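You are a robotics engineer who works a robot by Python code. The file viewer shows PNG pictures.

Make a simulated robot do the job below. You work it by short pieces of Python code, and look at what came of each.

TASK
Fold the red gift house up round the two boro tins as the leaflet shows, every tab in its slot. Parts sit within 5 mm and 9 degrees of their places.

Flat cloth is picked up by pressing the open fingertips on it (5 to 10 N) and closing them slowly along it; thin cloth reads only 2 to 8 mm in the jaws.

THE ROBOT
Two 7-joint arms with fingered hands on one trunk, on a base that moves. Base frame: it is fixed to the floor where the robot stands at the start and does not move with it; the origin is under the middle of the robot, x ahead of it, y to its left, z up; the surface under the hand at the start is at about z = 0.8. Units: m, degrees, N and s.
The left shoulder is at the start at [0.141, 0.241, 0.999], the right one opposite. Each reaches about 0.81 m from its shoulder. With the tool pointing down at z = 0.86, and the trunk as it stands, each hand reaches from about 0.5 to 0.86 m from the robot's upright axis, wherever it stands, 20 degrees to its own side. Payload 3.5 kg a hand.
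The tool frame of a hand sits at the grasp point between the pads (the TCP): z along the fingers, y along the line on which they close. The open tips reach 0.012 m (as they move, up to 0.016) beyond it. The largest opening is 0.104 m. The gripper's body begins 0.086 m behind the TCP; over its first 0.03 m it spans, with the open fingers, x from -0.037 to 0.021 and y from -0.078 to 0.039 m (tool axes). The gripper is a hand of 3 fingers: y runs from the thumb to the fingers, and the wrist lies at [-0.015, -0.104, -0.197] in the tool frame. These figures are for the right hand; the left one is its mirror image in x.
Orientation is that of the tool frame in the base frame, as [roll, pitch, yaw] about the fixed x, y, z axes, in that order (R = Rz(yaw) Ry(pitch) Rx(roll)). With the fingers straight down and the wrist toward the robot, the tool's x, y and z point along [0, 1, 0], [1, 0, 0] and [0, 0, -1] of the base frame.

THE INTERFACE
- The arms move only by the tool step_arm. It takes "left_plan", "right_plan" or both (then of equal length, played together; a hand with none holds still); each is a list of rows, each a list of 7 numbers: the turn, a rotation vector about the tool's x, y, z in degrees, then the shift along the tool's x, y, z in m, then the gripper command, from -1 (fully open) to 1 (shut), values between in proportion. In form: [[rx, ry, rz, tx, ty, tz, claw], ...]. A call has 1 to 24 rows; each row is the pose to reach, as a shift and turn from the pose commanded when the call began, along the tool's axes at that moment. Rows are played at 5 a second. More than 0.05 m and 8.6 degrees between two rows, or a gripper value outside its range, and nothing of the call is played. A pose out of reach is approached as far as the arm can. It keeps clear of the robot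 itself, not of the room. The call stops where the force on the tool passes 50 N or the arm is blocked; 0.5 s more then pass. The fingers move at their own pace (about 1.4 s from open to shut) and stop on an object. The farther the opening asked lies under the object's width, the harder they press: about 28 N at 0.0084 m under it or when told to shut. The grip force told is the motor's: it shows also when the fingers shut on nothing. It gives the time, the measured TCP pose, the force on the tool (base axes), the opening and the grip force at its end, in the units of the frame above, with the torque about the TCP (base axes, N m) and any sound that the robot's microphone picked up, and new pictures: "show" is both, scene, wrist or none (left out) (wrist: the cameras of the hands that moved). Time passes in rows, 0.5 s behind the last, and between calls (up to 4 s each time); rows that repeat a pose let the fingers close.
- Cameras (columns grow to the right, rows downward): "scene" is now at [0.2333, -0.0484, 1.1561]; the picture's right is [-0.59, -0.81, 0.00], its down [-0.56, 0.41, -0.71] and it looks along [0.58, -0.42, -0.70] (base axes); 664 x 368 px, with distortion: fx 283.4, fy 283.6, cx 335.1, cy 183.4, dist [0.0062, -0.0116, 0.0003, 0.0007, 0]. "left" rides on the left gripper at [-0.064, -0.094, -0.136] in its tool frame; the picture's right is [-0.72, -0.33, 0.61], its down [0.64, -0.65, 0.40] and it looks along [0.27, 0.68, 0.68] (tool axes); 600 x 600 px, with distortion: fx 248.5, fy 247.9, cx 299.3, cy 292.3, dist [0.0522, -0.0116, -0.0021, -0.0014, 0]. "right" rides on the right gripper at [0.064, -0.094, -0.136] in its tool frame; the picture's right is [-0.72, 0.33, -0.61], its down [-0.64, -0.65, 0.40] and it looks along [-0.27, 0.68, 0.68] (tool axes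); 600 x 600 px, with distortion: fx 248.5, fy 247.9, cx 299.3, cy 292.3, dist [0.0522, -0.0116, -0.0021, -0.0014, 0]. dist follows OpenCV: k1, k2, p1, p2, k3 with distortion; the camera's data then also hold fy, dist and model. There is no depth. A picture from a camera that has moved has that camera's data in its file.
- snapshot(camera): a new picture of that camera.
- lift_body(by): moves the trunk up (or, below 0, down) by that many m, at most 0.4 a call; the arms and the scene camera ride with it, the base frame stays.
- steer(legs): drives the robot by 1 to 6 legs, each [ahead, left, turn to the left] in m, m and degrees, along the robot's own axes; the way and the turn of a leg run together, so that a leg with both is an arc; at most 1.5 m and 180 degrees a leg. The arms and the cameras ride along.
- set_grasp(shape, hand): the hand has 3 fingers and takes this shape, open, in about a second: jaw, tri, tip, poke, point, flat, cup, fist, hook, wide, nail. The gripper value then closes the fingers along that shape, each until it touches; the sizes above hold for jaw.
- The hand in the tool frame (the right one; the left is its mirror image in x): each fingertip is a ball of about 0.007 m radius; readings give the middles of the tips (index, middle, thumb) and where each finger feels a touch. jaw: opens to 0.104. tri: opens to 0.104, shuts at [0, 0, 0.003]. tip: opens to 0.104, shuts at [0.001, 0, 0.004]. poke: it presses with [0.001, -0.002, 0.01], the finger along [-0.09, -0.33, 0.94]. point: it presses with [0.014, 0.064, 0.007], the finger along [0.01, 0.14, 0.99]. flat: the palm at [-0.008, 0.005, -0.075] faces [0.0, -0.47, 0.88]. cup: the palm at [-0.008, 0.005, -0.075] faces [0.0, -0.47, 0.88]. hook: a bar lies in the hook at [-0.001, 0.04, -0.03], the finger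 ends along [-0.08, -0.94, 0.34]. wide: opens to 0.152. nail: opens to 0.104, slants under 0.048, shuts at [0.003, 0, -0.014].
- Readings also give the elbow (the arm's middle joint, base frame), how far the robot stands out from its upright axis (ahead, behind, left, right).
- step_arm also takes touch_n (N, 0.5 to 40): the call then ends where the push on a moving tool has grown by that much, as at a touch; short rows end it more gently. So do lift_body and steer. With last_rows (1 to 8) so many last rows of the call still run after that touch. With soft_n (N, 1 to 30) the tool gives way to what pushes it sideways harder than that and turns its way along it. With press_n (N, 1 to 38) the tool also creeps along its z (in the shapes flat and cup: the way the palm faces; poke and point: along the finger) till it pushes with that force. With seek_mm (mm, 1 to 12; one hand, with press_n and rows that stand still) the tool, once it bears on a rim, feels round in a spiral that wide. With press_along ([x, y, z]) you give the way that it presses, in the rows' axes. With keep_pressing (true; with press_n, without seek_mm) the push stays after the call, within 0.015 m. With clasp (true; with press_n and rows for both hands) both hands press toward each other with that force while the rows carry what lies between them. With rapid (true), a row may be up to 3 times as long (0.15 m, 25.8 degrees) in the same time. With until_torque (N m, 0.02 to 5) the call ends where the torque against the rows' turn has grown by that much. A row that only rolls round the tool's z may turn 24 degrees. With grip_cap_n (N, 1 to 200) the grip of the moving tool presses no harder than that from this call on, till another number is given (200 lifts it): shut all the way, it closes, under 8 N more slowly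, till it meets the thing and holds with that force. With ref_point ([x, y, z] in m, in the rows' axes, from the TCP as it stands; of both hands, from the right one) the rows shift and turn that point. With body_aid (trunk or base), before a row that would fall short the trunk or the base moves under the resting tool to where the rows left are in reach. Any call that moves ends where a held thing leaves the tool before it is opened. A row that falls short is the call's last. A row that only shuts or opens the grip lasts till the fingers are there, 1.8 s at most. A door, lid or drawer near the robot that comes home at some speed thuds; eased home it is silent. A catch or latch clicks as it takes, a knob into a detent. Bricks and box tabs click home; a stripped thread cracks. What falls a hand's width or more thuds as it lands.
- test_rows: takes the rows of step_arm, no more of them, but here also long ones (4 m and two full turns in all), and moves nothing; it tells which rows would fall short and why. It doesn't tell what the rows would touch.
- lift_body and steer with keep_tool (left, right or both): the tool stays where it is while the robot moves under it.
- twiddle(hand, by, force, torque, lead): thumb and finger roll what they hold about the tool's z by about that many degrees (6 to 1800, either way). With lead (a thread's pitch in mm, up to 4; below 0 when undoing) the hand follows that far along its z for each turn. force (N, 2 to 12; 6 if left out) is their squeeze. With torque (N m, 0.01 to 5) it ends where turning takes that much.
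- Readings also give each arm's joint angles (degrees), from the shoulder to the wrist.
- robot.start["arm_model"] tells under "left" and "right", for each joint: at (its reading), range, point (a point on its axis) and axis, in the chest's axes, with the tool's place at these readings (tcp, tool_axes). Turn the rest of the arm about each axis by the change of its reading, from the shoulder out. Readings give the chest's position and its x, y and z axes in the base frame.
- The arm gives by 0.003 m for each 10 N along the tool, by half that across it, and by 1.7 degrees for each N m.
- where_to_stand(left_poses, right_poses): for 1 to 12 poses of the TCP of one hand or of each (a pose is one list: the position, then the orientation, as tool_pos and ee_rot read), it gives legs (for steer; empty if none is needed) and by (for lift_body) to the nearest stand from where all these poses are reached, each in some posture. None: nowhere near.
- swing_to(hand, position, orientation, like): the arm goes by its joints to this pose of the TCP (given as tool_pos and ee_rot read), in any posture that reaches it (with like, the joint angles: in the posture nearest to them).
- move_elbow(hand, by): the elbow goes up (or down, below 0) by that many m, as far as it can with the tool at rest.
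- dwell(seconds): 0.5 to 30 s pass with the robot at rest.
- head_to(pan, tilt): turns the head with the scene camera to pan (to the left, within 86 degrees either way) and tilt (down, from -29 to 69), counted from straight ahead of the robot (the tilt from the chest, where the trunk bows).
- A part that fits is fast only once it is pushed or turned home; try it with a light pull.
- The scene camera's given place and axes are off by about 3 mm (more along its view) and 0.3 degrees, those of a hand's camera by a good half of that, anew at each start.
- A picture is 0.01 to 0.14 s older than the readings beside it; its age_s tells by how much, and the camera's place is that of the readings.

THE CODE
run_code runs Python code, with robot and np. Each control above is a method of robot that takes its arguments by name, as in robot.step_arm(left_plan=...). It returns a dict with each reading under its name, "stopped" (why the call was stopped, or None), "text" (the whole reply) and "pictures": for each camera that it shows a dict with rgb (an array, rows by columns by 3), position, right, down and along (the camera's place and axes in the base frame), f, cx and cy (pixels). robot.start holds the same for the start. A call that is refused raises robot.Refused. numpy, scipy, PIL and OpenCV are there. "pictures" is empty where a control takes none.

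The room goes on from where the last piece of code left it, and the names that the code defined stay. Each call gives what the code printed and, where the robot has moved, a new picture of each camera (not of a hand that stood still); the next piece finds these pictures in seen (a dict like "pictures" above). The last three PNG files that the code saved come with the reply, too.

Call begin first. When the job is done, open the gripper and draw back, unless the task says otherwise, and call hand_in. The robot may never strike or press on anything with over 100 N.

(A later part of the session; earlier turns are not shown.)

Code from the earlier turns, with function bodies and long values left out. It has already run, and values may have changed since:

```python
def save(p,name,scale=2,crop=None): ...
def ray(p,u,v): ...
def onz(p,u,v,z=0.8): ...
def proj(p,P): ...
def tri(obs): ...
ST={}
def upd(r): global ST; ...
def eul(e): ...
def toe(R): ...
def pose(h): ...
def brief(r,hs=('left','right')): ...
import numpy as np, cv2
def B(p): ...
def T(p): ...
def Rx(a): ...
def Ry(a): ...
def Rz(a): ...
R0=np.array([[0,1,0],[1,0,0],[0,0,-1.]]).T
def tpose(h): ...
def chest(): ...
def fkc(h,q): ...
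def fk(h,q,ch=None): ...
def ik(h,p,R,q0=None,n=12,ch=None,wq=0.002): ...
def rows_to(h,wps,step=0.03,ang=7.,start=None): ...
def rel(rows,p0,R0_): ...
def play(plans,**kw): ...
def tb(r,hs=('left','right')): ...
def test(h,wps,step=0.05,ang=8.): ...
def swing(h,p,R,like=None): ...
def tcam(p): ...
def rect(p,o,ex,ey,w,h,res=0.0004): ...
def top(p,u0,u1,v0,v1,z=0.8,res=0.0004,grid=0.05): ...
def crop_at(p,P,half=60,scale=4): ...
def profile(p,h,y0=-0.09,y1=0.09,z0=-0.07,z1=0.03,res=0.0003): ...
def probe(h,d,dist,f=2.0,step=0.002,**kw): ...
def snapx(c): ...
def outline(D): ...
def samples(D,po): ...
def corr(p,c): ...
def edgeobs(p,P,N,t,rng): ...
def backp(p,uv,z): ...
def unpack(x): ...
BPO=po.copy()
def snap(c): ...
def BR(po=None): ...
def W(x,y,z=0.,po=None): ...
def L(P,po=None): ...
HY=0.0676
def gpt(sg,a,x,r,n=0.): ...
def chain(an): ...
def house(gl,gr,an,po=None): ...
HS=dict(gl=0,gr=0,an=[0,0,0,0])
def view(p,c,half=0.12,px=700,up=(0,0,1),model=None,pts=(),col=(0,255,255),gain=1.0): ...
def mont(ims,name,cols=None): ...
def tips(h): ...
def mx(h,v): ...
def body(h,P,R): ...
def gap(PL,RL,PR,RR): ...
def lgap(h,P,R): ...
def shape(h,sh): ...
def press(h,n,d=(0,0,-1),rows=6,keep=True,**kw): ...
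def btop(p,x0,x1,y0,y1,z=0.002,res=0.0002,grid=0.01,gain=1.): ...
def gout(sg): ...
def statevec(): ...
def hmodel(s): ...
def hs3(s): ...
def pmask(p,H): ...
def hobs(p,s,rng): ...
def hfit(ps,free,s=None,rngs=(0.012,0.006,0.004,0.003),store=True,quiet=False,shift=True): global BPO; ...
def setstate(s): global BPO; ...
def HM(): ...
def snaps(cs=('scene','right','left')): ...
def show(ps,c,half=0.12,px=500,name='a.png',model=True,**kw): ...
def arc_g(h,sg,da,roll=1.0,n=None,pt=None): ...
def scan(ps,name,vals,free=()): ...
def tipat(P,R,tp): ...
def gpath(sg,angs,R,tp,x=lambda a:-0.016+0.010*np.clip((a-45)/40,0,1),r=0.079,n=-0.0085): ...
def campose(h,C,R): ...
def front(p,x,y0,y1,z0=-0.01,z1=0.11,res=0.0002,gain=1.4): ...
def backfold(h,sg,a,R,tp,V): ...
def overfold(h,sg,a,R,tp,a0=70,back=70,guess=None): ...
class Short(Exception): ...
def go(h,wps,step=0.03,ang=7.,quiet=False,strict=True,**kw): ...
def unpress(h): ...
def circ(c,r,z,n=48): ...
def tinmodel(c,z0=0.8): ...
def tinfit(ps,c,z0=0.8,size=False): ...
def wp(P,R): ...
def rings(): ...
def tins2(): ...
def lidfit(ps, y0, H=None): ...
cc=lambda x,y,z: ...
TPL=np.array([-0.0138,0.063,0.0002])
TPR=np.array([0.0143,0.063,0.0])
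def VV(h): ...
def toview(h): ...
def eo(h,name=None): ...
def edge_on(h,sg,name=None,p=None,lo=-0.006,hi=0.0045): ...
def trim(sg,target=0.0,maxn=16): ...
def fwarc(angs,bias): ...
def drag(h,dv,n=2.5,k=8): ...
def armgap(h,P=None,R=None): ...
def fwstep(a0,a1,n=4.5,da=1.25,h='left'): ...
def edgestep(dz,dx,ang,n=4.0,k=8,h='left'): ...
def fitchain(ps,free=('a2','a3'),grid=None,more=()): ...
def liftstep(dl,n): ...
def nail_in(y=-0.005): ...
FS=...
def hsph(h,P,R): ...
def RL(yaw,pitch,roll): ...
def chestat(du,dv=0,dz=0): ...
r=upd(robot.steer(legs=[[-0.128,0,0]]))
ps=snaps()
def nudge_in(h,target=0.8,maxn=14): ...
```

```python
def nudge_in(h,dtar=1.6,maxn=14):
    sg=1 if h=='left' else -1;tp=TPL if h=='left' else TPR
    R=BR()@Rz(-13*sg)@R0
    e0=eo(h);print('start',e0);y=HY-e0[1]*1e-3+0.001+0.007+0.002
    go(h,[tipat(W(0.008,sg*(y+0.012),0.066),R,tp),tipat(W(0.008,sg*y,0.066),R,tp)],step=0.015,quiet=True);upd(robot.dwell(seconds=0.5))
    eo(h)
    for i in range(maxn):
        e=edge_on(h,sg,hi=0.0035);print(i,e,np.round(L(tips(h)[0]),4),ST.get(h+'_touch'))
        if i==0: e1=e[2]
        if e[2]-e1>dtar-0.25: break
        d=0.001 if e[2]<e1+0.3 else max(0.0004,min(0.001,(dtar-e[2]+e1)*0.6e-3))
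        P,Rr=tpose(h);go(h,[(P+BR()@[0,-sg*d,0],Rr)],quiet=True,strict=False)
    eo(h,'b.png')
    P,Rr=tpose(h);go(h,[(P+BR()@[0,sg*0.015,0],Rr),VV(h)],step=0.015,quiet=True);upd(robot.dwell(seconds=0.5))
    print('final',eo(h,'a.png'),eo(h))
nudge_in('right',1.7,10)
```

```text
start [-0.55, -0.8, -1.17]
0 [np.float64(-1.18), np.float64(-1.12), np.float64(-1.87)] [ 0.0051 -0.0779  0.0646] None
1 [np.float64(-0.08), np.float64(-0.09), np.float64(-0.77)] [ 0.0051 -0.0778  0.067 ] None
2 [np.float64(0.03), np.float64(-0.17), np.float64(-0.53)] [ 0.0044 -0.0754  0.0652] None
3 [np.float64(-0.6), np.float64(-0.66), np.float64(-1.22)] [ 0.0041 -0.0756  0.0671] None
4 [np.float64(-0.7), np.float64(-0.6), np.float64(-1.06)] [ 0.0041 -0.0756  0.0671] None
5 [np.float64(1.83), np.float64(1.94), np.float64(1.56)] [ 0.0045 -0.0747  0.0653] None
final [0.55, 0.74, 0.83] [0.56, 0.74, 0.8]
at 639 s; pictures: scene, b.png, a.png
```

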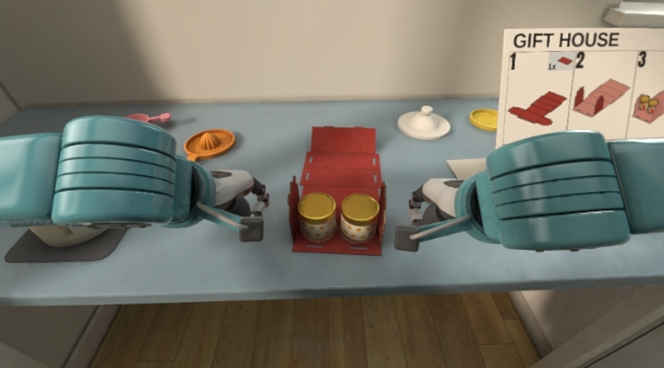

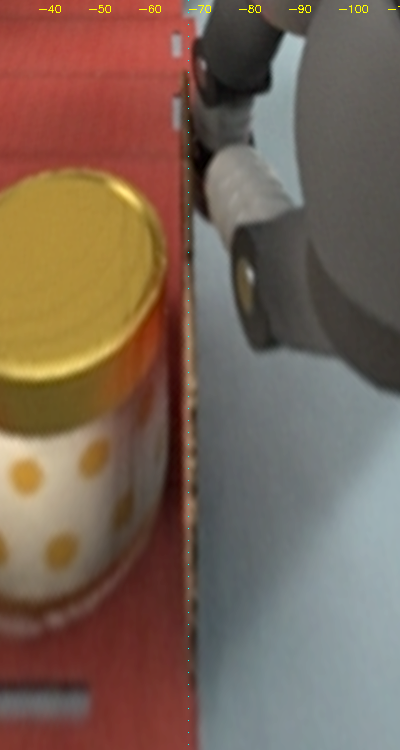

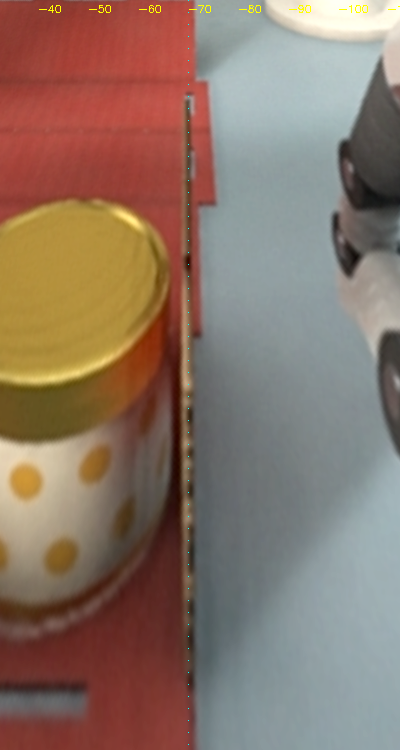

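```python
print(eo('left'))
V=VV('left')
for d in([0.005,0.002,0.01],[0.01,-0.001,0.02]):
    go('left',[(V[0]+BR()@d,V[1])],quiet=True);upd(robot.dwell(seconds=0.5));print(eo('left','a.png'),BPO)
```

```text
[-0.2, -0.45, -0.89]
[-0.11, -0.33, -0.31] [ 0.4467 -0.4249 -0.0678]
[-0.16, -0.5, -0.69] [ 0.4483 -0.424  -0.0699]
at 641 s; pictures: scene, left, a.png
```

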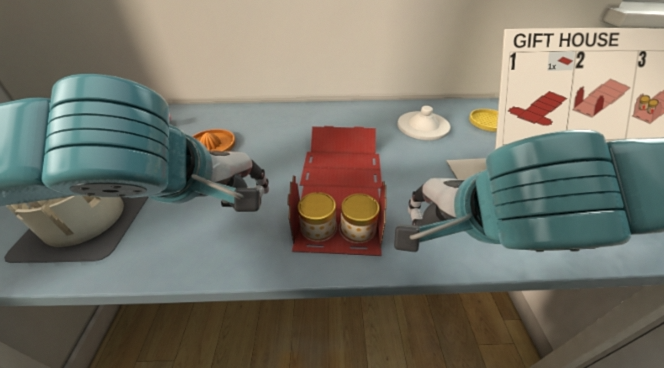

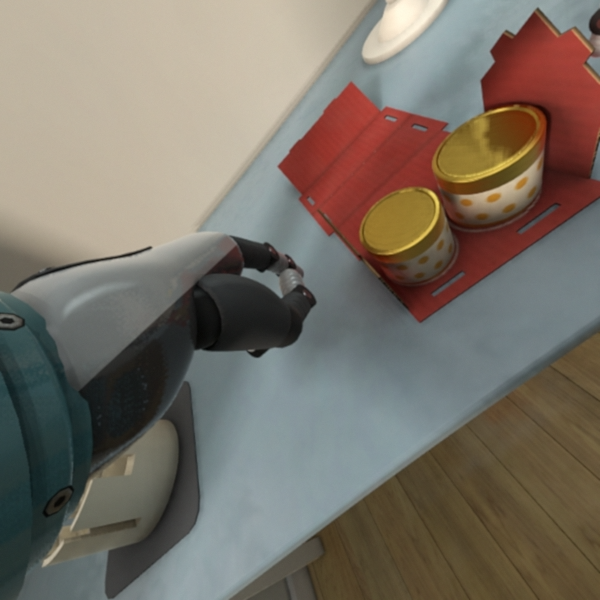

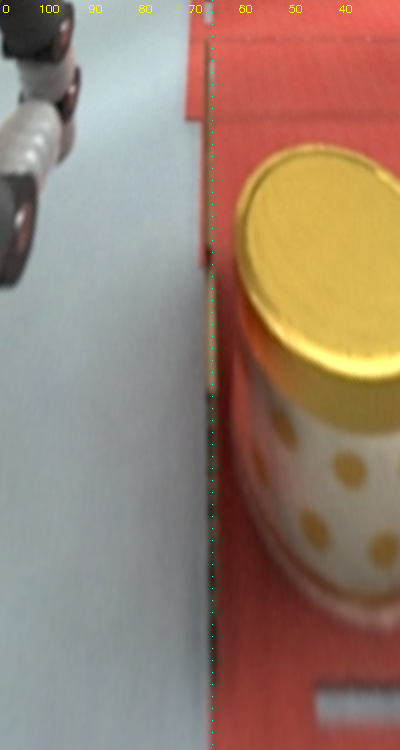

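```python
ps=snaps();hfit(ps,['x','y','th','gl','gr','a3'],rngs=(0.004,0.003))
def polyd(c,poly):
    # distance from points c (n,3) to planar polygon
    poly=np.array(poly);n=np.zeros(3)
    for i in range(len(poly)): n+=np.cross(poly[i]-poly[0],poly[(i+1)%len(poly)]-poly[0])
    n/=np.linalg.norm(n);u=poly[1]-poly[0];u/=np.linalg.norm(u);v=np.cross(n,u)
    p2=np.c_[(poly-poly[0])@u,(poly-poly[0])@v].astype(np.float32)*1000
    out=[]
    for x in c:
        d=x-poly[0];s=cv2.pointPolygonTest(p2.reshape(-1,1,2),(float(d@u*1000),float(d@v*1000)),True)/1000
        out.append(np.hypot(d@n,min(s,0)))
    return np.array(out)
def hclear(h,P,R,an=None,skip=(),pans=('gl','gr','bw','r1','r2','fw'),tins=True):
    m=house(HS['gl'],HS['gr'],HS['an'] if an is None else an);c,r=hsph(h,P,R);o={}
    for k in pans:
        d=polyd(c,m[k])-r-0.001;d[list(skip)]=9;o[k]=(int(round(d.min()*1000)),int(d.argmin()))
    if tins:
        cl=np.array([L(x) for x in c]);d=[]
        for y0 in(0.0331,-0.034):
            rr=np.maximum(np.hypot(cl[:,0],cl[:,1]-y0)-0.03,0);zz=np.maximum(cl[:,2]-0.054,0);d.append(np.hypot(rr,zz)-r)
        d=np.min(d,axis=0);o['tin']=(int(round(d.min()*1000)),int(d.argmin()))
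    d=c[:,2]-0.8-r;d[list(skip)]=9;o['tab']=(int(round(d.min()*1000)),int(d.argmin()))
    return o
qR=ST['right_joint angles']
for yaw,pitch in[(0,20),(10,20),(20,20),(25,20),(20,15),(20,10),(30,15)]:
    R=RL(yaw,pitch,0);P,_=tipat(W(-0.028,0,0.009),R,TPR)
    o=ik('right',P,R,q0=qR,n=2)
    print(yaw,pitch,np.round(o[0][1]) if o else None,hclear('right',P,R,an=[90,45,5,36],skip=(0,1,2)),lgap('right',P,R))
    print('    ',robot.test_rows(right_plan=rel(rows_to('right',[(P+[-0.03,0,0.06],R),(P,R)],0.05,8),*tpose('right')))['text'][:150])
```

```text
fit {'x': '0.4483+-0.00037', 'y': '-0.424+-0.00037', 'th': '-3.944+-0.032', 'gl': '89.18+-0.14', 'gr': '90.53+-0.17', 'a3': '36.58+-0.23'} med px 0.12 {'base': 105, 'gl': 63, 'gr': 30, 'bw': 30, 'r1': 64, 'r2': 70, 'fw': 150}
0 20 [  26.  -12.  -53.  134.  -47. -101.   26.] {'gl': (60, 3), 'gr': (46, 11), 'bw': (77, 3), 'r1': (69, 14), 'r2': (55, 14), 'fw': (39, 15), 'tin': (7, 0), 'tab': (7, 9)} 0.235
     right hand would fall short: row 3 (row 3: the arm would meet the robot's body; short by 0.005 m and 1.0 degrees; another posture of the arm reaches t
10 20 [  28.   -6.  -48.  139.  -33. -100.   22.] {'gl': (63, 3), 'gr': (37, 11), 'bw': (77, 3), 'r1': (66, 14), 'r2': (53, 14), 'fw': (38, 15), 'tin': (7, 0), 'tab': (7, 9)} 0.224
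     right hand would fall short: row 3 (row 3: joint 4 at its end (1 is at the shoulder); short by 0.038 m and 8.0 degrees; another posture of the arm rea
20 20 [ 96.  28. -96. 143.  16. -98.  92.] {'gl': (67, 3), 'gr': (28, 11), 'bw': (76, 3), 'r1': (60, 14), 'r2': (49, 14), 'fw': (38, 15), 'tin': (7, 0), 'tab': (7, 9)} 0.214
     right hand would fall short: row 2, 3, 4, 5 (row 2: joint 4 at its end (1 is at the shoulder); short by 0.005 m and 1.0 degrees; another posture of th
25 20 [ 88.  33. -88. 143.  14. -92.  81.] {'gl': (68, 3), 'gr': (24, 11), 'bw': (75, 3), 'r1': (57, 14), 'r2': (47, 14), 'fw': (37, 15), 'tin': (6, 0), 'tab': (7, 9)} 0.208
     right hand would fall short: row 2, 3, 4, 5 (row 2: joint 4 at its end (1 is at the shoulder); short by 0.008 m and 2.0 degrees; another posture of th
20 15 [ 107.   27. -100.  141.   28.  -93.   99.] {'gl': (66, 3), 'gr': (28, 11), 'bw': (74, 3), 'r1': (54, 14), 'r2': (41, 14), 'fw': (29, 16), 'tin': (7, 0), 'tab': (12, 9)} 0.214
     right hand would fall short: row 3, 4 (row 3: joint 4 at its end (1 is at the shoulder); short by 0.016 m and 4.0 degrees; another posture of the arm 
20 10 [ 112.   27. -100.  139.   38.  -89.   99.] {'gl': (65, 3), 'gr': (26, 13), 'bw': (73, 3), 'r1': (47, 14), 'r2': (34, 14), 'fw': (17, 16), 'tin': (7, 0), 'tab': (17, 9)} 0.214
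     every row is in reach
right fingertips at the last pose, as now bent (base frame): [[0.297, -0.516, 0.81], [0.22, -0.542, 0.854], [0.262, -0.513, 0.83
30 15 [ 95.  37. -88. 142.  26. -83.  78.] {'gl': (69, 3), 'gr': (18, 13), 'bw': (73, 3), 'r1': (47, 14), 'r2': (37, 14), 'fw': (24, 16), 'tin': (6, 0), 'tab': (12, 9)} 0.202
     right hand would fall short: row 3, 4, 5, 6 (row 3: joint 4 at its end (1 is at the shoulder); short by 0.007 m and 3.0 degrees; another posture of th
at 641 s; pictures: scene
```

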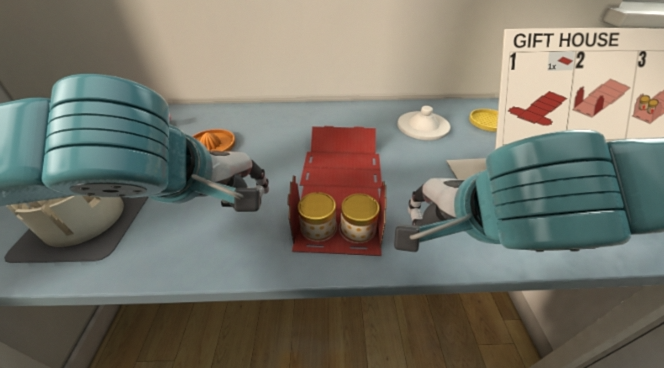

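```python
def chestfor(ahead,left,turn):
    c,A=chest();x,y,hd=ST['robot x, y, heading'];o=np.array([x,y,0]);Rh=Rz(hd)
    o2=o+Rh@[ahead,left,0];return (o2+Rz(turn)@(c-o),Rz(turn)@A)
print(chest()[1])
qL=np.array([83,23,-53,62,82,-44,33]);qR=np.array([96,28,-96,140,16,-98,92])
for st in[(0,0,0),(-0.02,0,-6),(-0.01,-0.02,-10),(-0.03,-0.03,-10),(-0.02,0,-14)]:
    ch=chestfor(*st);out=[]
    for yaw,pitch,x in[(20,20,-0.028),(20,20,-0.06)]:
        o=ik('right',*tipat(W(x,0,0.009),RL(yaw,pitch,0),TPR),q0=qR,n=1,ch=ch);out.append(np.round(o[0][1]).astype(int).tolist() if o else None)
    print(st,'R',out);out=[]
    for R,tp in[(RL(-8,4,-48),W(0.258,0.062,0.0095)),(RL(-8,4,-48),W(0.05,0.06,0.17)),(RL(-45,20,-15),W(0.13,0.06,0.06)),(RL(-55,15,-10),W(0.01,0.055,0.10))]:
        o=ik('left',*tipat(tp,R,TPL),q0=qL,n=1,ch=ch);out.append(np.round(o[0][1]).astype(int).tolist() if o else None)
    print('    L',out)
```

```text
[[ 0.9079  0.2683  0.3222]
 [-0.2529  0.9633 -0.0897]
 [-0.3344  0.      0.9424]]
(0, 0, 0) R [[96, 28, -96, 143, 16, -98, 92], None]
    L [[81, 18, -43, 53, 85, -51, 12], [91, 53, -53, 121, 80, -54, 70], [78, 36, -46, 87, 89, -58, -13], [86, 51, -53, 112, 95, -60, -2]]
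(-0.02, 0, -6) R [[93, 22, -91, 133, 17, -91, 85], [98, 20, -97, 138, 17, -96, 93]]
    L [[77, 24, -35, 55, 83, -54, 12], [87, 63, -49, 122, 83, -53, 68], [74, 43, -40, 88, 90, -59, -14], [81, 59, -47, 113, 97, -61, -4]]
(-0.01, -0.02, -10) R [[96, 13, -94, 128, 18, -91, 87], [100, 10, -99, 133, 19, -95, 95]]
    L [[70, 34, -29, 66, 83, -56, 15], [74, 75, -36, 127, 89, -50, 64], [65, 52, -31, 94, 93, -59, -15], [67, 69, -32, 118, 101, -61, -7]]
(-0.03, -0.03, -10) R [[94, 11, -92, 123, 18, -88, 83], [98, 10, -96, 128, 19, -93, 91]]
    L [[74, 31, -27, 57, 83, -58, 8], [73, 72, -34, 122, 91, -52, 59], [68, 50, -31, 88, 94, -62, -19], [69, 67, -33, 113, 103, -63, -11]]
(-0.02, 0, -14) R [[92, 13, -90, 125, 18, -86, 79], [95, 11, -94, 130, 17, -91, 86]]
    L [[67, 37, -26, 68, 82, -55, 17], [70, 79, -32, 128, 88, -49, 67], [62, 55, -27, 96, 92, -58, -13], [60, 72, -26, 119, 101, -60, -5]]
at 641 s; pictures: none, as the robot has not moved
```

```python
P,R=tpose('left');go('left',[(P+[0,0.01,0.08],R),(np.array([0.47,-0.20,0.96]),R)],quiet=True)
P,R=tpose('right');go('right',[(P+[0,0,0.11],R),(np.array([0.41,-0.45,0.965]),RL(15,0,0))],quiet=True)
print(gap(*tpose('left'),*tpose('right')))
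r=upd(robot.steer(legs=[[-0.02,0,-8]]));tb(r,['left','right'])
r=upd(robot.head_to(pan=8,tilt=36))
print(ST['robot x, y, heading'],T(np.r_[ST['robot x, y, heading'][:2],0]),lgap('right',*tpose('right')),armgap('right'))
ps=snaps();hfit(ps,['x','y','th'],rngs=(0.012,0.006,0.004,0.003))
show(ps, W(0.08,0,0.03), half=0.17, px=600, name='a.png')
```

```text
(0.108, (6, 6))
t 645.9 stopped: None
  left p [ 0.473  -0.2834  0.9614] z [-0.01 -0.   -1.  ] y [ 0.98 -0.21 -0.01] F [0.5 1.8 0.3] w 0.0 g 0.0 J [120.8, 52.8, -71.4, 114.3, 76.3, -92.1, 55.9]
  right p [ 0.3826 -0.5266  0.9626] z [-0.  0. -1.] y [ 1.    0.04 -0.  ] F [-0.2  0.7  0.2] w 0.0 g 0.0 J [128.2, 24.9, -77.4, 114.1, 77.4, -94.0, 77.2]
[-0.2291, -0.3673, -23.9] [-0.127  -0.4139  0.    ] 0.176 0.264
fit {'x': '0.4475+-0.00059', 'y': '-0.4244+-0.0005', 'th': '-3.859+-0.03'} med px 0.13 {'base': 105, 'gl': 90, 'gr': 50, 'bw': 38, 'r1': 69, 'r2': 72, 'fw': 152}
at 647 s; pictures: scene, right, left, a.png
```

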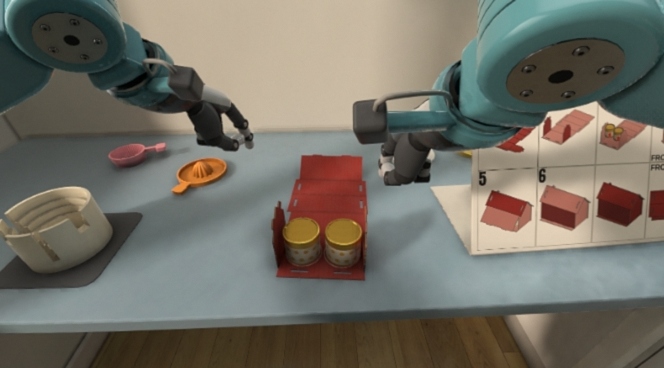

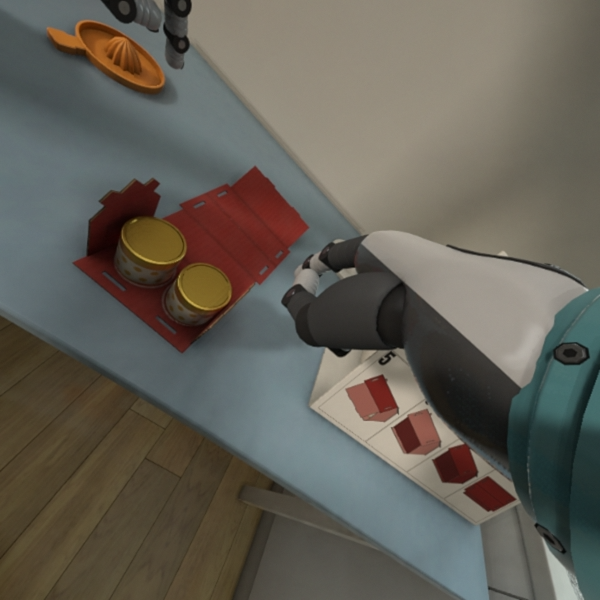

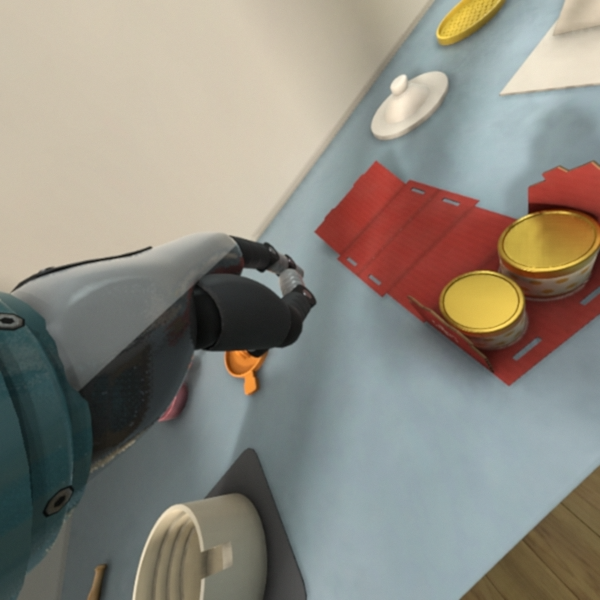

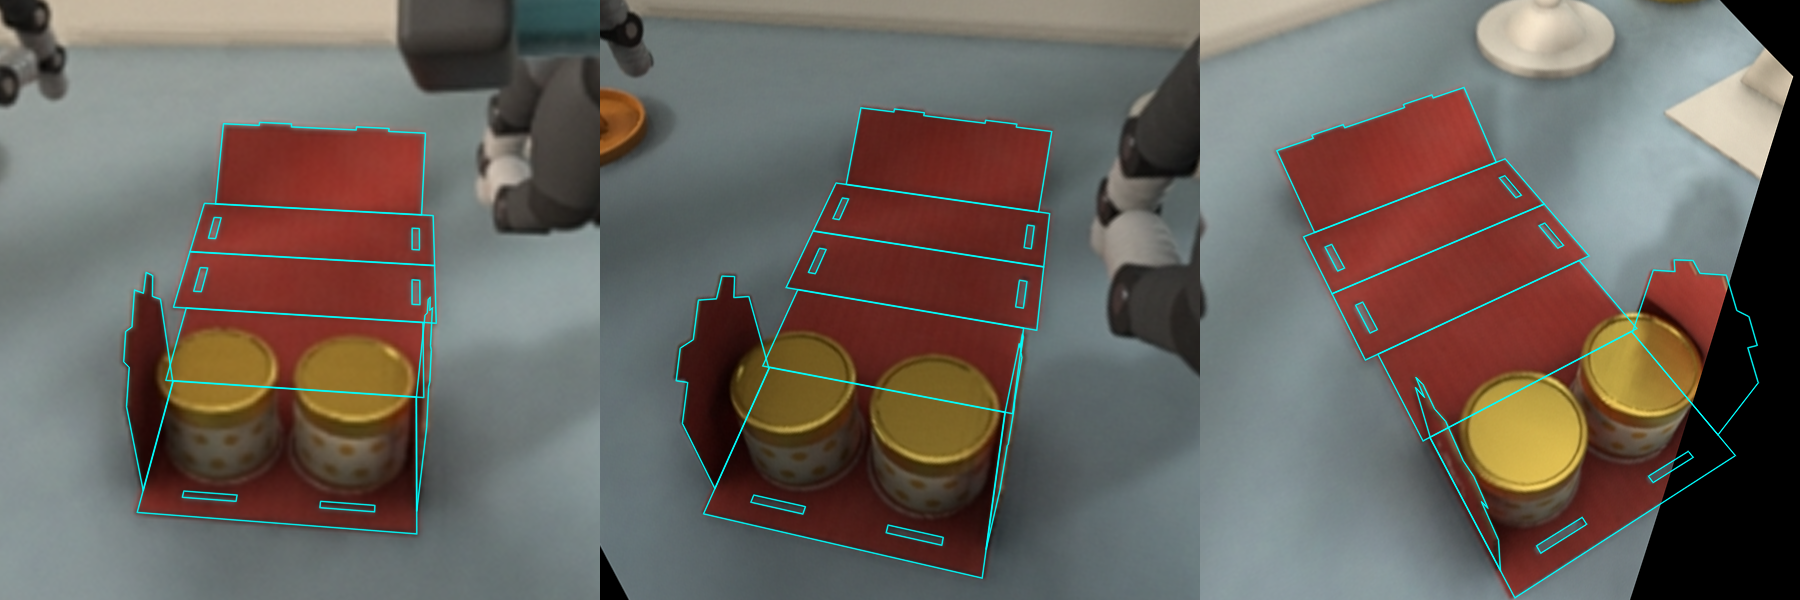

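```python
OBS={'pot':((0.468,0.005),0.075,0.89),'juicer':((0.685,-0.137),0.06,0.845),'handle':((0.62,-0.117),0.025,0.825)}
def obsgap(h,P,R,q0=None):
    o=ik(h,P,R,q0=ST[h+'_joint angles'] if q0 is None else q0,n=1)
    if not o: return None
    pts=fk(h,o[0][1])[2];seg=np.linspace(pts[3],pts[5],10);c,r=hsph(h,P,R)
    c=np.r_[c,seg];r=np.r_[r,np.full(10,0.06)];out={}
    for k,(xy,rr,zt) in OBS.items():
        out[k]=round(float((np.hypot(np.maximum(np.linalg.norm(c[:,:2]-xy,axis=1)-rr,0),np.maximum(c[:,2]-zt,0))-r).min()),3)
    return out,np.round(pts[3],3),np.round(o[0][1])
R1=RL(-8,4,-48)
for tp in[(0.258,0.095,0.03),(0.258,0.062,0.010)]:
    P,_=tipat(W(*tp),R1,TPL);print(obsgap('left',P,R1),hclear('left',P,R1,skip=()))
w=[tipat(W(0.2,0.13,0.12),RL(-8,2,-25),TPL),tipat(W(0.262,0.10,0.05),R1,TPL)]
go('left',w)
print(ST['left_elbow'],T(ST['left_elbow']),L(tips('left')[0]))
```

```text
({'pot': -0.011, 'juicer': 0.031, 'handle': 0.048}, array([ 0.307, -0.073,  0.895]), array([ 81.,  36., -45.,  60.,  95., -51.,  13.])) {'gl': (127, 20), 'gr': (244, 9), 'bw': (113, 10), 'r1': (70, 9), 'r2': (49, 0), 'fw': (16, 0), 'tin': (157, 20), 'tab': (22, 11)}
({'pot': 0.007, 'juicer': 0.028, 'handle': 0.04}, array([ 0.309, -0.091,  0.881]), array([ 79.,  33., -44.,  61.,  90., -49.,  16.])) {'gl': (94, 20), 'gr': (212, 20), 'bw': (87, 22), 'r1': (42, 10), 'r2': (15, 9), 'fw': (2, 3), 'tin': (124, 20), 'tab': (2, 11)}
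t 650.0 stopped: None
  left p [ 0.6576 -0.3212  0.8361] z [-0.11 -0.74 -0.67] y [ 0.98 -0.21  0.07] F [ 0.8 -1.3 -0.3] w 0.0 g 0.2 J [88.4, 39.3, -56.7, 59.1, 104.7, -48.3, 12.7]
  * left joints allow a turn about the tool's z of: [30.0, -80.0]
[0.288, -0.1429, 0.9233] [ 0.3151 -0.064   0.9233] [0.2621 0.0992 0.0511]
at 650 s; pictures: scene, left
```

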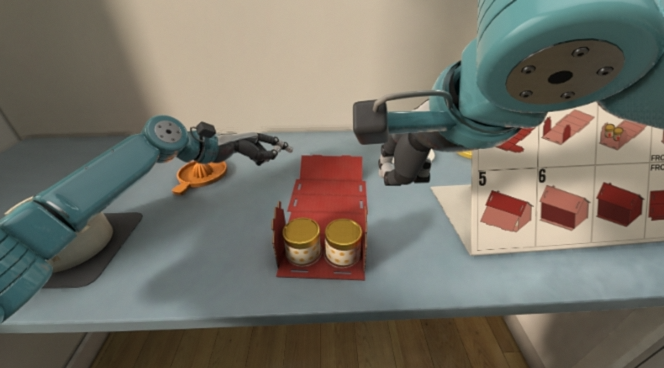

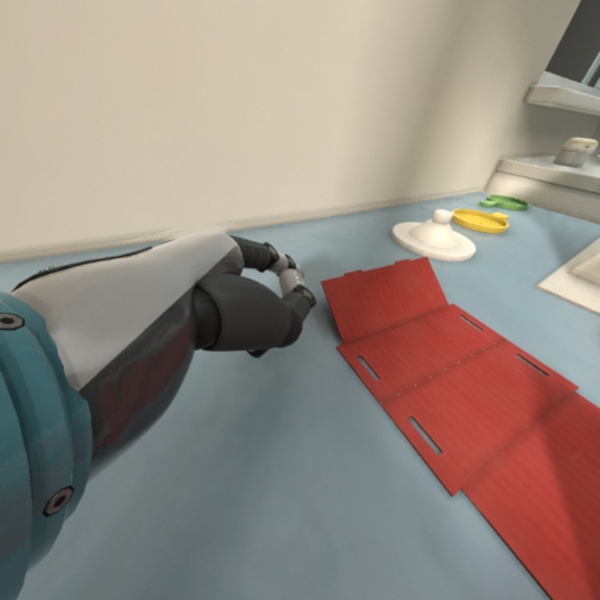

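```python
r=upd(robot.move_elbow(hand='left',by=0.07));tb(r,['left'])
print(T(ST['left_elbow']))
for tp in[(0.262,0.10,0.05),(0.262,0.085,0.02),(0.258,0.062,0.010)]:
    P,_=tipat(W(*tp),R1,TPL);print(obsgap('left',P,R1))
RH=RL(18,19,0)
w=[tipat(W(-0.04,0,0.10),RH,TPR),tipat(W(-0.036,0,0.03),RH,TPR),tipat(W(-0.028,0,0.014),RH,TPR)]
for P,R in w: print(hclear('right',P,R))
test('right',w)
```

```text
t 651.4 stopped: None
  left p [ 0.6576 -0.3216  0.8361] z [-0.11 -0.74 -0.67] y [ 0.98 -0.21  0.07] F [ 0.5 -0.4 -0.4] w 0.0 g 0.0 J [108.9, 42.6, -99.5, 59.5, 144.2, -34.2, -1.4]
[ 0.3189 -0.0533  0.9922]
({'pot': -0.002, 'juicer': 0.044, 'handle': 0.066}, array([ 0.312, -0.06 ,  0.929]), array([ 90.,  40., -60.,  59., 107., -47.,  13.]))
({'pot': -0.008, 'juicer': 0.027, 'handle': 0.04}, array([ 0.312, -0.072,  0.908]), array([ 85.,  37., -56.,  59., 103., -46.,  12.]))
({'pot': 0.004, 'juicer': 0.028, 'handle': 0.04}, array([ 0.31 , -0.085,  0.889]), array([ 81.,  34., -49.,  61.,  94., -46.,  16.]))
{'gl': (64, 0), 'gr': (57, 11), 'bw': (118, 0), 'r1': (164, 0), 'r2': (211, 0), 'fw': (262, 0), 'tin': (44, 0), 'tab': (93, 0)}
{'gl': (60, 0), 'gr': (35, 11), 'bw': (72, 0), 'r1': (131, 0), 'r2': (186, 0), 'fw': (241, 0), 'tin': (12, 0), 'tab': (23, 0)}
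{'gl': (60, 0), 'gr': (30, 11), 'bw': (60, 0), 'r1': (121, 0), 'r2': (176, 0), 'fw': (231, 0), 'tin': (7, 0), 'tab': (7, 0)}
every row is in reach
right fingertips at the last pose, as now bent (base frame): [[0.296, -0.516, 0.814], [0.212, -0.539, 0.845], [0.258, -0.511, 0.829]]
at 651 s; pictures: scene
```

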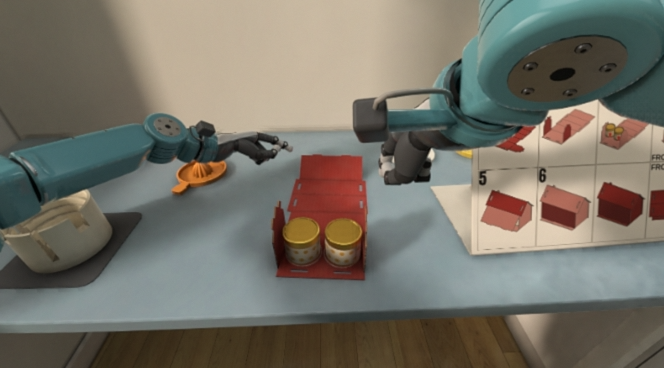

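```python
w=[tipat(W(-0.045,0,0.14),RH,TPR),tipat(W(-0.04,0,0.08),RH,TPR),tipat(W(-0.036,0,0.03),RH,TPR),tipat(W(-0.029,0,0.016),RH,TPR)]
go('right',w,step=0.02)
print(L(tips('right')[0]),ST['chest position'],T(ST['left_elbow']))
ps=snaps();hfit(ps,['x','y','th'],rngs=(0.004,0.003));print(L(tips('right')[0]))
show(ps[:2], W(-0.02,0,0.03), half=0.09, px=600, name='a.png',pts=[tips('right')[0]])
```

```text
t 654.5 stopped: None
  right p [ 0.3626 -0.45    0.7956] z [ 0.31  0.08 -0.95] y [0.92 0.23 0.32] F [-0.4 -0.4  0.2] w 0.0 g 0.0 J [110.9, 16.2, -103.0, 131.6, 26.5, -86.7, 100.3]
  * right joints allow a turn about the tool's z of: [80.0, -360.0]
[-0.0314  0.0003  0.0159] [-0.1155, -0.4149, 1.0084] [ 0.3163 -0.0514  0.9899]
fit {'x': '0.4479+-0.00048', 'y': '-0.4235+-0.00045', 'th': '-3.81+-0.047'} med px 0.09 {'base': 32, 'gl': 45, 'gr': 11, 'bw': 14, 'r1': 46, 'r2': 47, 'fw': 94}
[-0.0317 -0.0006  0.0159]
at 655 s; pictures: scene, right, a.png
```

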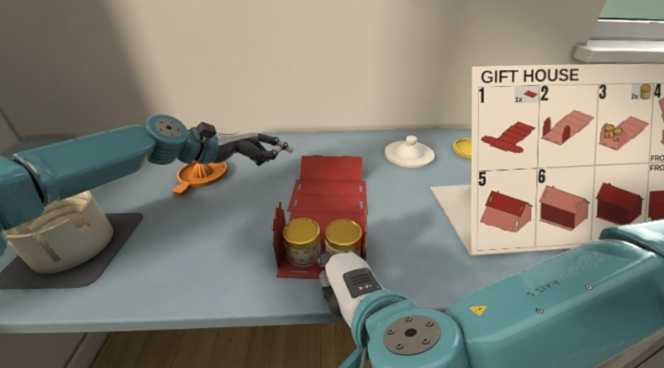

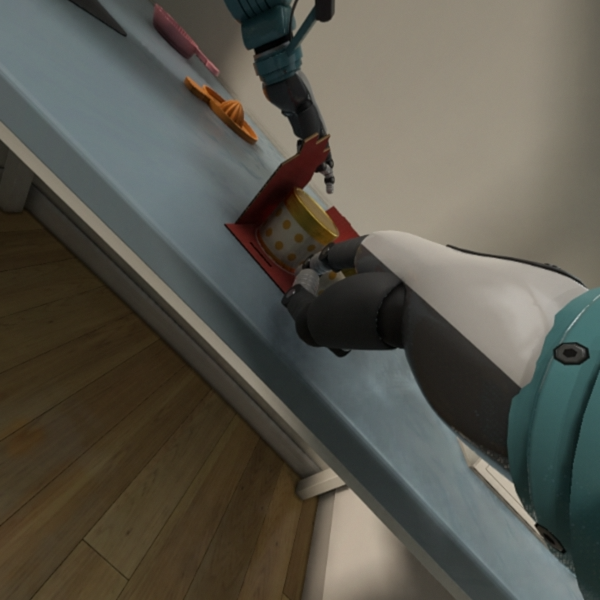

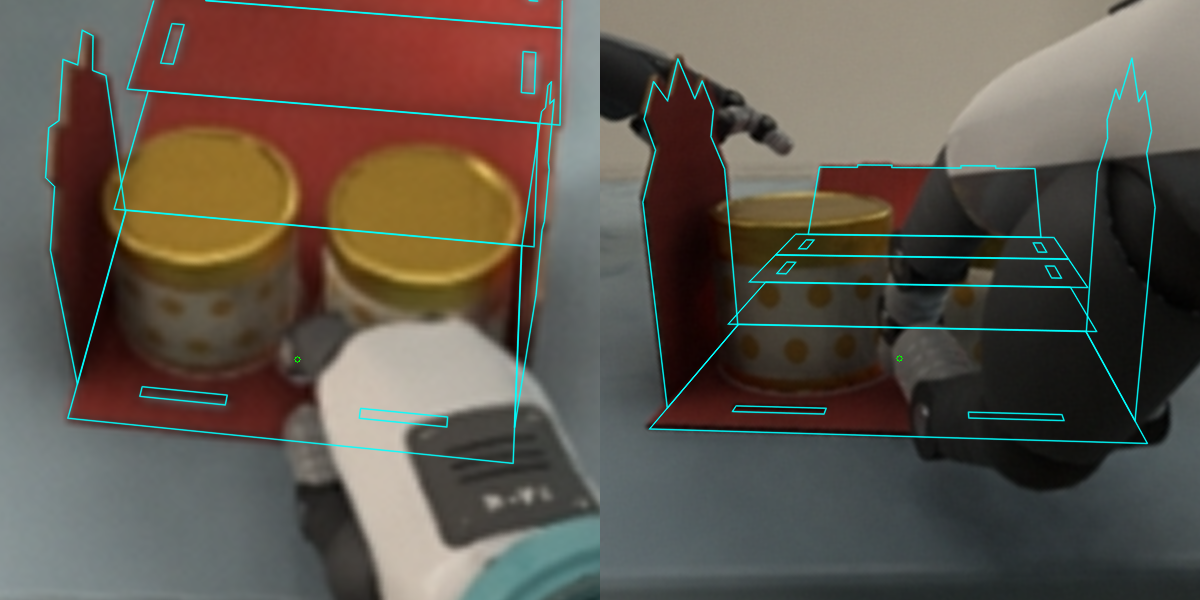

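```python
go('right',[tipat(W(-0.029,0,0.012),RH,TPR)],quiet=True)
probe('right',(0,0,-1),0.008,f=2.0,step=0.001)
print(L(tips('right')[0]))
r=press('right',10)
print(L(tips('right')[0]),ST.get('right_touch'),ST['right_contact_force'],ST['right_fingertips'])
ps=snaps();hfit(ps,['x','y','th','dz','rx','ry'],rngs=(0.004,0.003),store=False);hfit(ps,['x','y','th'],rngs=(0.004,0.003));print(L(tips('right')[0]))
show(ps[:2], W(-0.02,0,0.03), half=0.09, px=600, name='a.png',pts=[tips('right')[0]])
```

```text
t 657.2 stopped: stopped in row 8 (right hand): the force on the tool changed by as much as was asked; the commanded pose now lies on the row's line, as far along as the tool got
  right p [ 0.3662 -0.4496  0.7871] z [ 0.32  0.09 -0.94] y [0.92 0.23 0.33] F [-0.5  0.1  1.1] w 0.0 g 0.1 J [109.7, 16.5, -104.0, 130.8, 24.5, -85.5, 99.9]
  * right_touch: [[0.0144, 0.0609, 0.0054], -, -]
  * right joints allow a turn about the tool's z of: [80.0, -360.0]
  * stopped in row 8 (right hand): the force on the tool changed by as much as was asked; the commanded pose now lies on the row's line, as far along as the tool got
[-0.0274  0.001   0.0075]
t 658.9 stopped: None
  right p [ 0.3668 -0.4491  0.7844] z [ 0.33  0.1  -0.94] y [0.91 0.23 0.35] F [-2.3 -2.3  8. ] w 0.0 g 0.1 J [108.7, 16.4, -104.9, 130.9, 21.8, -85.7, 100.7]
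  * right_touch: [[0.0133, 0.0631, 0.0043], -, -]
  * right joints allow a turn about the tool's z of: [80.0, -360.0]
[-0.0267  0.0009  0.0063] [[0.0133, 0.0631, 0.0043], None, None] [-2.8, -1.6, 8.0] [[0.014, 0.0637, 0.0004], [-0.0098, -0.007, -0.057], [0.0181, 0.0308, -0.0267]]
fit {'x': '0.4489+-0.0007', 'y': '-0.4237+-0.00045', 'th': '-3.834+-0.053', 'dz': '-0.0002816+-0.00059', 'rx': '0.02189+-0.079', 'ry': '-0.03871+-0.078'} med px 0.09 {'base': 33, 'gl': 43, 'gr': 13, 'bw': 14, 'r1': 46, 'r2': 46, 'fw': 95}
fit {'x': '0.449+-0.00058', 'y': '-0.4237+-0.00042', 'th': '-3.839+-0.047'} med px 0.09 {'base': 33, 'gl': 44, 'gr': 13, 'bw': 14, 'r1': 46, 'r2': 46, 'fw': 95}
[-0.0278  0.0011  0.0063]
at 659 s; pictures: scene, right, a.png
```

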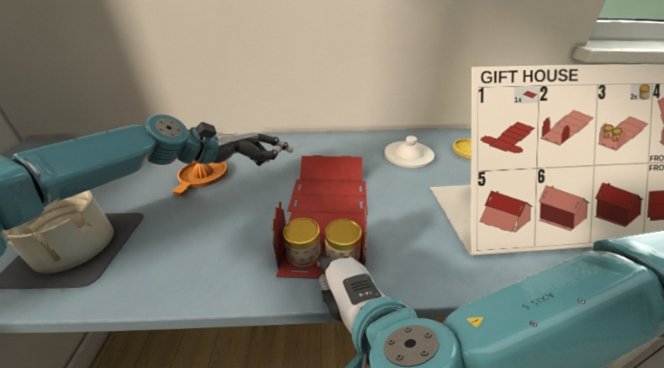

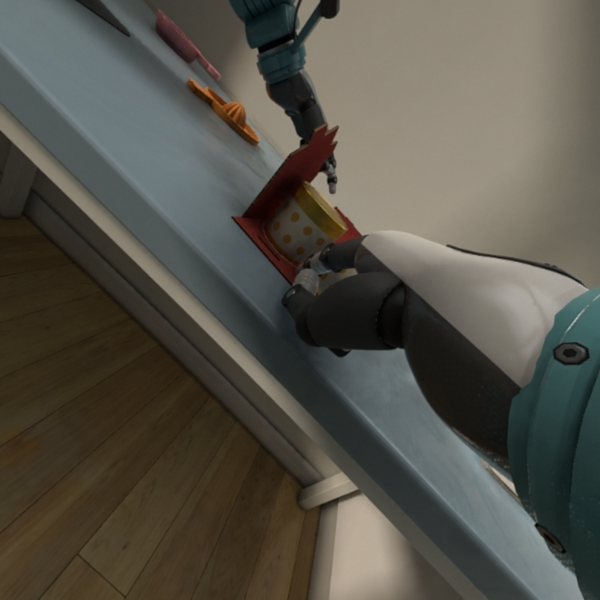

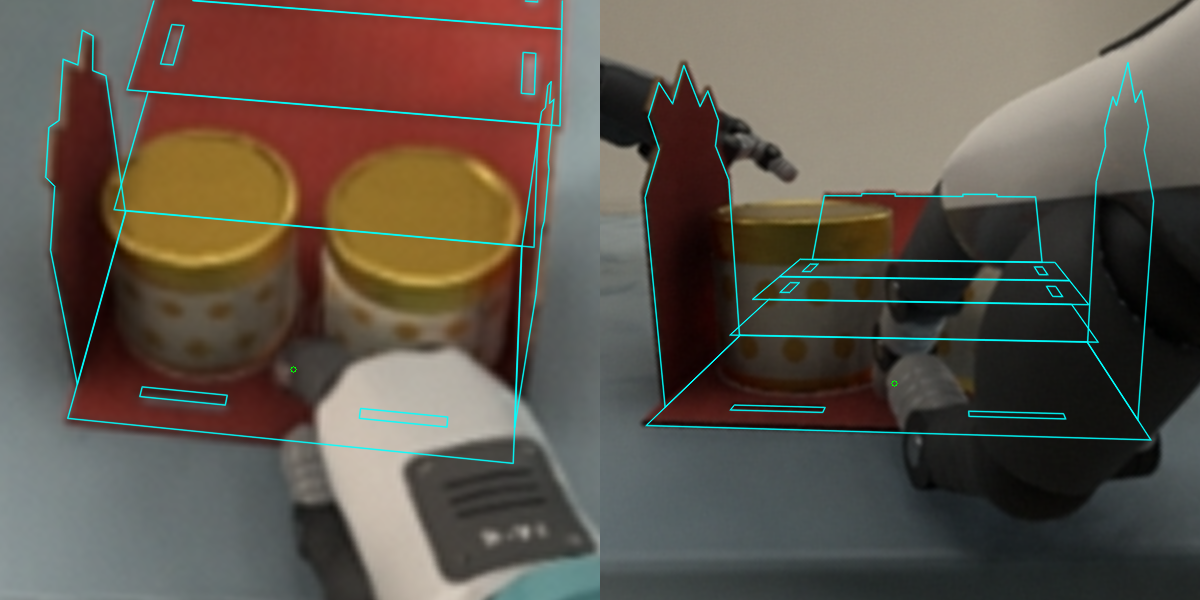

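```python
print(ST.get('right_still pressing with'))
o,e,n=chain([0,0,0,36])[3];print(o,e,n)
def Mlaw(th,tp):  # moment (in degrees of elastic bend) on loading; tp = plastic set
    return min(th-tp,22+0.17*th)+5
def simchain(k,s,a0,tp=(0,0,0,31),rest=(0,0,0,36),beta=15,w=0.011):
    an=np.array(rest,float);an[0]=a0
    for it in range(200):
        c=chain(an);o,e,n=c[k];P=o+e*s;F=n*np.cos(np.radians(beta))+e*np.sin(np.radians(beta))
        mom=lambda j,P,F:(P-c[j][0])[0]*F[2]-(P-c[j][0])[2]*F[0]
        gm=[sum(mom(j,c[i][0]+c[i][1]*0.029,np.array([0,0,-w*1000]))for i in range(j,4)) for j in range(4)]
        f=(Mlaw(a0,tp[0])-gm[0])/mom(0,P,F);new=an.copy()
        for j in range(1,k+1):
            M=f*mom(j,P,F)+gm[j];ths=np.arange(rest[j],140,0.25);Ms=np.array([Mlaw(t,tp[j]) for t in ths]);new[j]=np.interp(M,Ms,ths)
        an=0.7*an+0.3*new
    o,e,n=chain(an)[k];return an,o+e*s,e,n,f*0.003
for a0 in[1,5,10,20,30,40,50,60,70]:
    an,P,e,n,f=simchain(3,0.05,a0);print(np.round(an),np.round(P,3),round(an.sum()),round(f,2))
go('left',[tipat(W(0.262,0.092,0.03),R1,TPL)],step=0.01);print(T(ST['left_elbow']),L(tips('left')[0]))
```

```text
10
[0.2112 0.     0.001 ] [0.809  0.     0.5878] [-0.5878  0.      0.809 ]
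[ 1.  0.  0. 36.] [0.251 0.    0.035] 37 0.16
[ 5.  3.  1. 36.] [0.245 0.    0.059] 45 0.22
[10.  7.  4. 36.] [0.231 0.    0.09 ] 57 0.29
[20. 16. 10. 36.] [0.188 0.    0.143] 81 0.46
[30. 23. 15. 36.] [0.135 0.    0.176] 103 0.6
[40. 24. 16. 36.] [0.097 0.    0.19 ] 117 0.63
[50. 26. 17. 37.] [0.055 0.    0.196] 130 0.66
[60. 57. 57. 71.] [-0.032  0.     0.065] 244 -5.66
[70. 95. 95. 84.] [0.045 0.    0.005] 344 2864.7
t 660.7 stopped: None
  left p [ 0.6586 -0.326   0.8134] z [-0.11 -0.74 -0.67] y [ 0.98 -0.21  0.07] F [-0.5  0.5 -0.8] w 0.0 g 0.0 J [103.3, 41.2, -94.0, 57.2, 140.7, -34.3, -2.3]
  * right_touch: [[0.0125, 0.0621, 0.004], -, -]
  * left joints allow a turn about the tool's z of: [30.0, -80.0]
[ 0.3182 -0.0588  0.9726] [0.262  0.0934 0.0284]
at 661 s; pictures: scene, left
```

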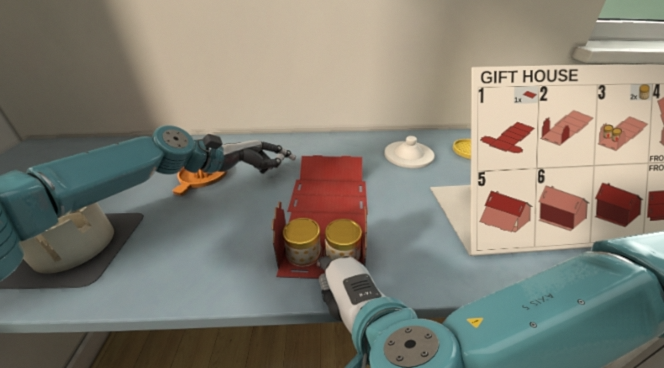

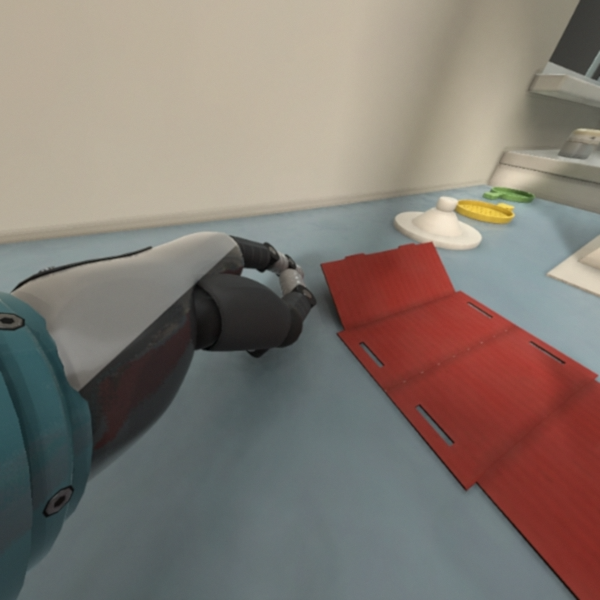

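```python
def contact_pose(R,k,an,s,ytip,edge,off=0.0):
    # tip position so that the left index touches the outer face of panel k about s along it
    f=FS[:8].copy();f[:,0]*=-1;d=(f[:,:3]-f[0,:3])@(BR().T@R).T
    o,e,n=chain(an)[k]
    ts=np.linspace(0,7,71);D=np.array([np.interp(ts,range(8),d[:,i]) for i in range(3)]).T;r=np.interp(ts,range(8),f[:,3])
    dy=np.maximum(ytip+D[:,1]-edge,0);ok=dy<r
    reach=D@n+np.sqrt(np.maximum(r**2-dy**2,0));reach[~ok]=-9;i=reach.argmax()
    tip=o+e*(s-D[i]@e)-n*(reach[i]+0.001-off);tip[1]=ytip
    return tip
path1=[]
for a0,s in[(1,0.052),(3,0.05),(5,0.049),(10,0.047),(15,0.046),(20,0.045),(25,0.045),(30,0.045),(35,0.045),(40,0.045),(45,0.045),(50,0.045)]:
    an,P,e,n,f=simchain(3,s,a0,beta=14);tp=contact_pose(R1,3,an,s,0.058,0.0717);path1.append((an,tp))
    print(np.round(an),np.round(tp,4),hclear('left',*tipat(W(*tp),R1,TPL),an=an,skip=range(5),pans=('r2','fw'),tins=False))
go('left',[tipat(W(0.260,0.086,0.0135),R1,TPL)],step=0.01);print(T(ST['left_elbow']),L(tips('left')[0]))
go('left',[tipat(W(0.260,0.060,0.0125),R1,TPL)],step=0.005);print(T(ST['left_elbow']),L(tips('left')[0]))
ps=snaps();hfit(ps,['x','y','th','a3'],rngs=(0.004,0.003))
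show([ps[0],ps[2]], W(0.24,0.05,0.03), half=0.07, px=600, name='a.png',pts=[tips('left')[0]])
```

```text
[ 1.  0.  0. 36.] [0.2663 0.058  0.0158] {'r2': (16, 9), 'fw': (4, 8), 'tab': (7, 11)}
[ 3.  2.  0. 36.] [0.2627 0.058  0.0262] {'r2': (17, 9), 'fw': (5, 8), 'tab': (18, 11)}
[ 5.  3.  1. 36.] [0.2586 0.058  0.0385] {'r2': (19, 9), 'fw': (6, 8), 'tab': (30, 11)}
[10.  7.  4. 36.] [0.2453 0.058  0.0683] {'r2': (22, 11), 'fw': (7, 8), 'tab': (60, 11)}
[15. 11.  6. 36.] [0.2275 0.058  0.0966] {'r2': (24, 11), 'fw': (8, 8), 'tab': (88, 11)}
[20. 16.  9. 36.] [0.2047 0.058  0.1223] {'r2': (28, 11), 'fw': (9, 8), 'tab': (114, 11)}
[25. 20. 13. 36.] [0.1761 0.058  0.1446] {'r2': (33, 11), 'fw': (8, 8), 'tab': (136, 11)}
[30. 23. 14. 36.] [0.1538 0.058  0.1588] {'r2': (37, 11), 'fw': (7, 8), 'tab': (150, 11)}
[35. 23. 15. 36.] [0.135 0.058 0.169] {'r2': (40, 11), 'fw': (6, 8), 'tab': (161, 11)}
[40. 24. 15. 36.] [0.1152 0.058  0.1772] {'r2': (43, 11), 'fw': (5, 8), 'tab': (169, 11)}
[45. 25. 16. 36.] [0.0947 0.058  0.1833] {'r2': (47, 11), 'fw': (4, 8), 'tab': (175, 11)}
[50. 26. 17. 36.] [0.0668 0.058  0.1976] {'r2': (61, 11), 'fw': (13, 8), 'tab': (189, 11)}
t 661.6 stopped: None
  left p [ 0.655  -0.3344  0.7988] z [-0.11 -0.74 -0.67] y [ 0.98 -0.2   0.07] F [ 0.1 -0.6 -0.5] w 0.0 g 0.1 J [101.9, 40.9, -94.3, 58.7, 139.9, -31.7, -1.3]
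  * right_touch: [[0.0146, 0.062, 0.0038], -, -]
  * left joints allow a turn about the tool's z of: [30.0, -80.0]
[ 0.3192 -0.0632  0.9655] [0.2593 0.0854 0.0134]
t 663.2 stopped: None
  left p [ 0.6531 -0.3605  0.7991] z [-0.1  -0.74 -0.67] y [ 0.98 -0.2   0.07] F [0.4 0.  0.1] w 0.0 g 0.1 J [102.1, 38.4, -94.9, 59.1, 138.1, -29.3, 1.0]
  * right_touch: [[0.0128, 0.0611, 0.0033], -, -]
  * left joints allow a turn about the tool's z of: [30.0, -80.0]
[ 0.3241 -0.0735  0.9641] [0.2588 0.0589 0.0142]
fit {'x': '0.4469+-0.00062', 'y': '-0.4242+-0.00031', 'th': '-3.858+-0.051', 'a3': '37.81+-0.35'} med px 0.10 {'base': 33, 'gl': 45, 'gr': 13, 'bw': 9, 'r1': 46, 'r2': 44, 'fw': 73}
at 663 s; pictures: scene, left, a.png
```

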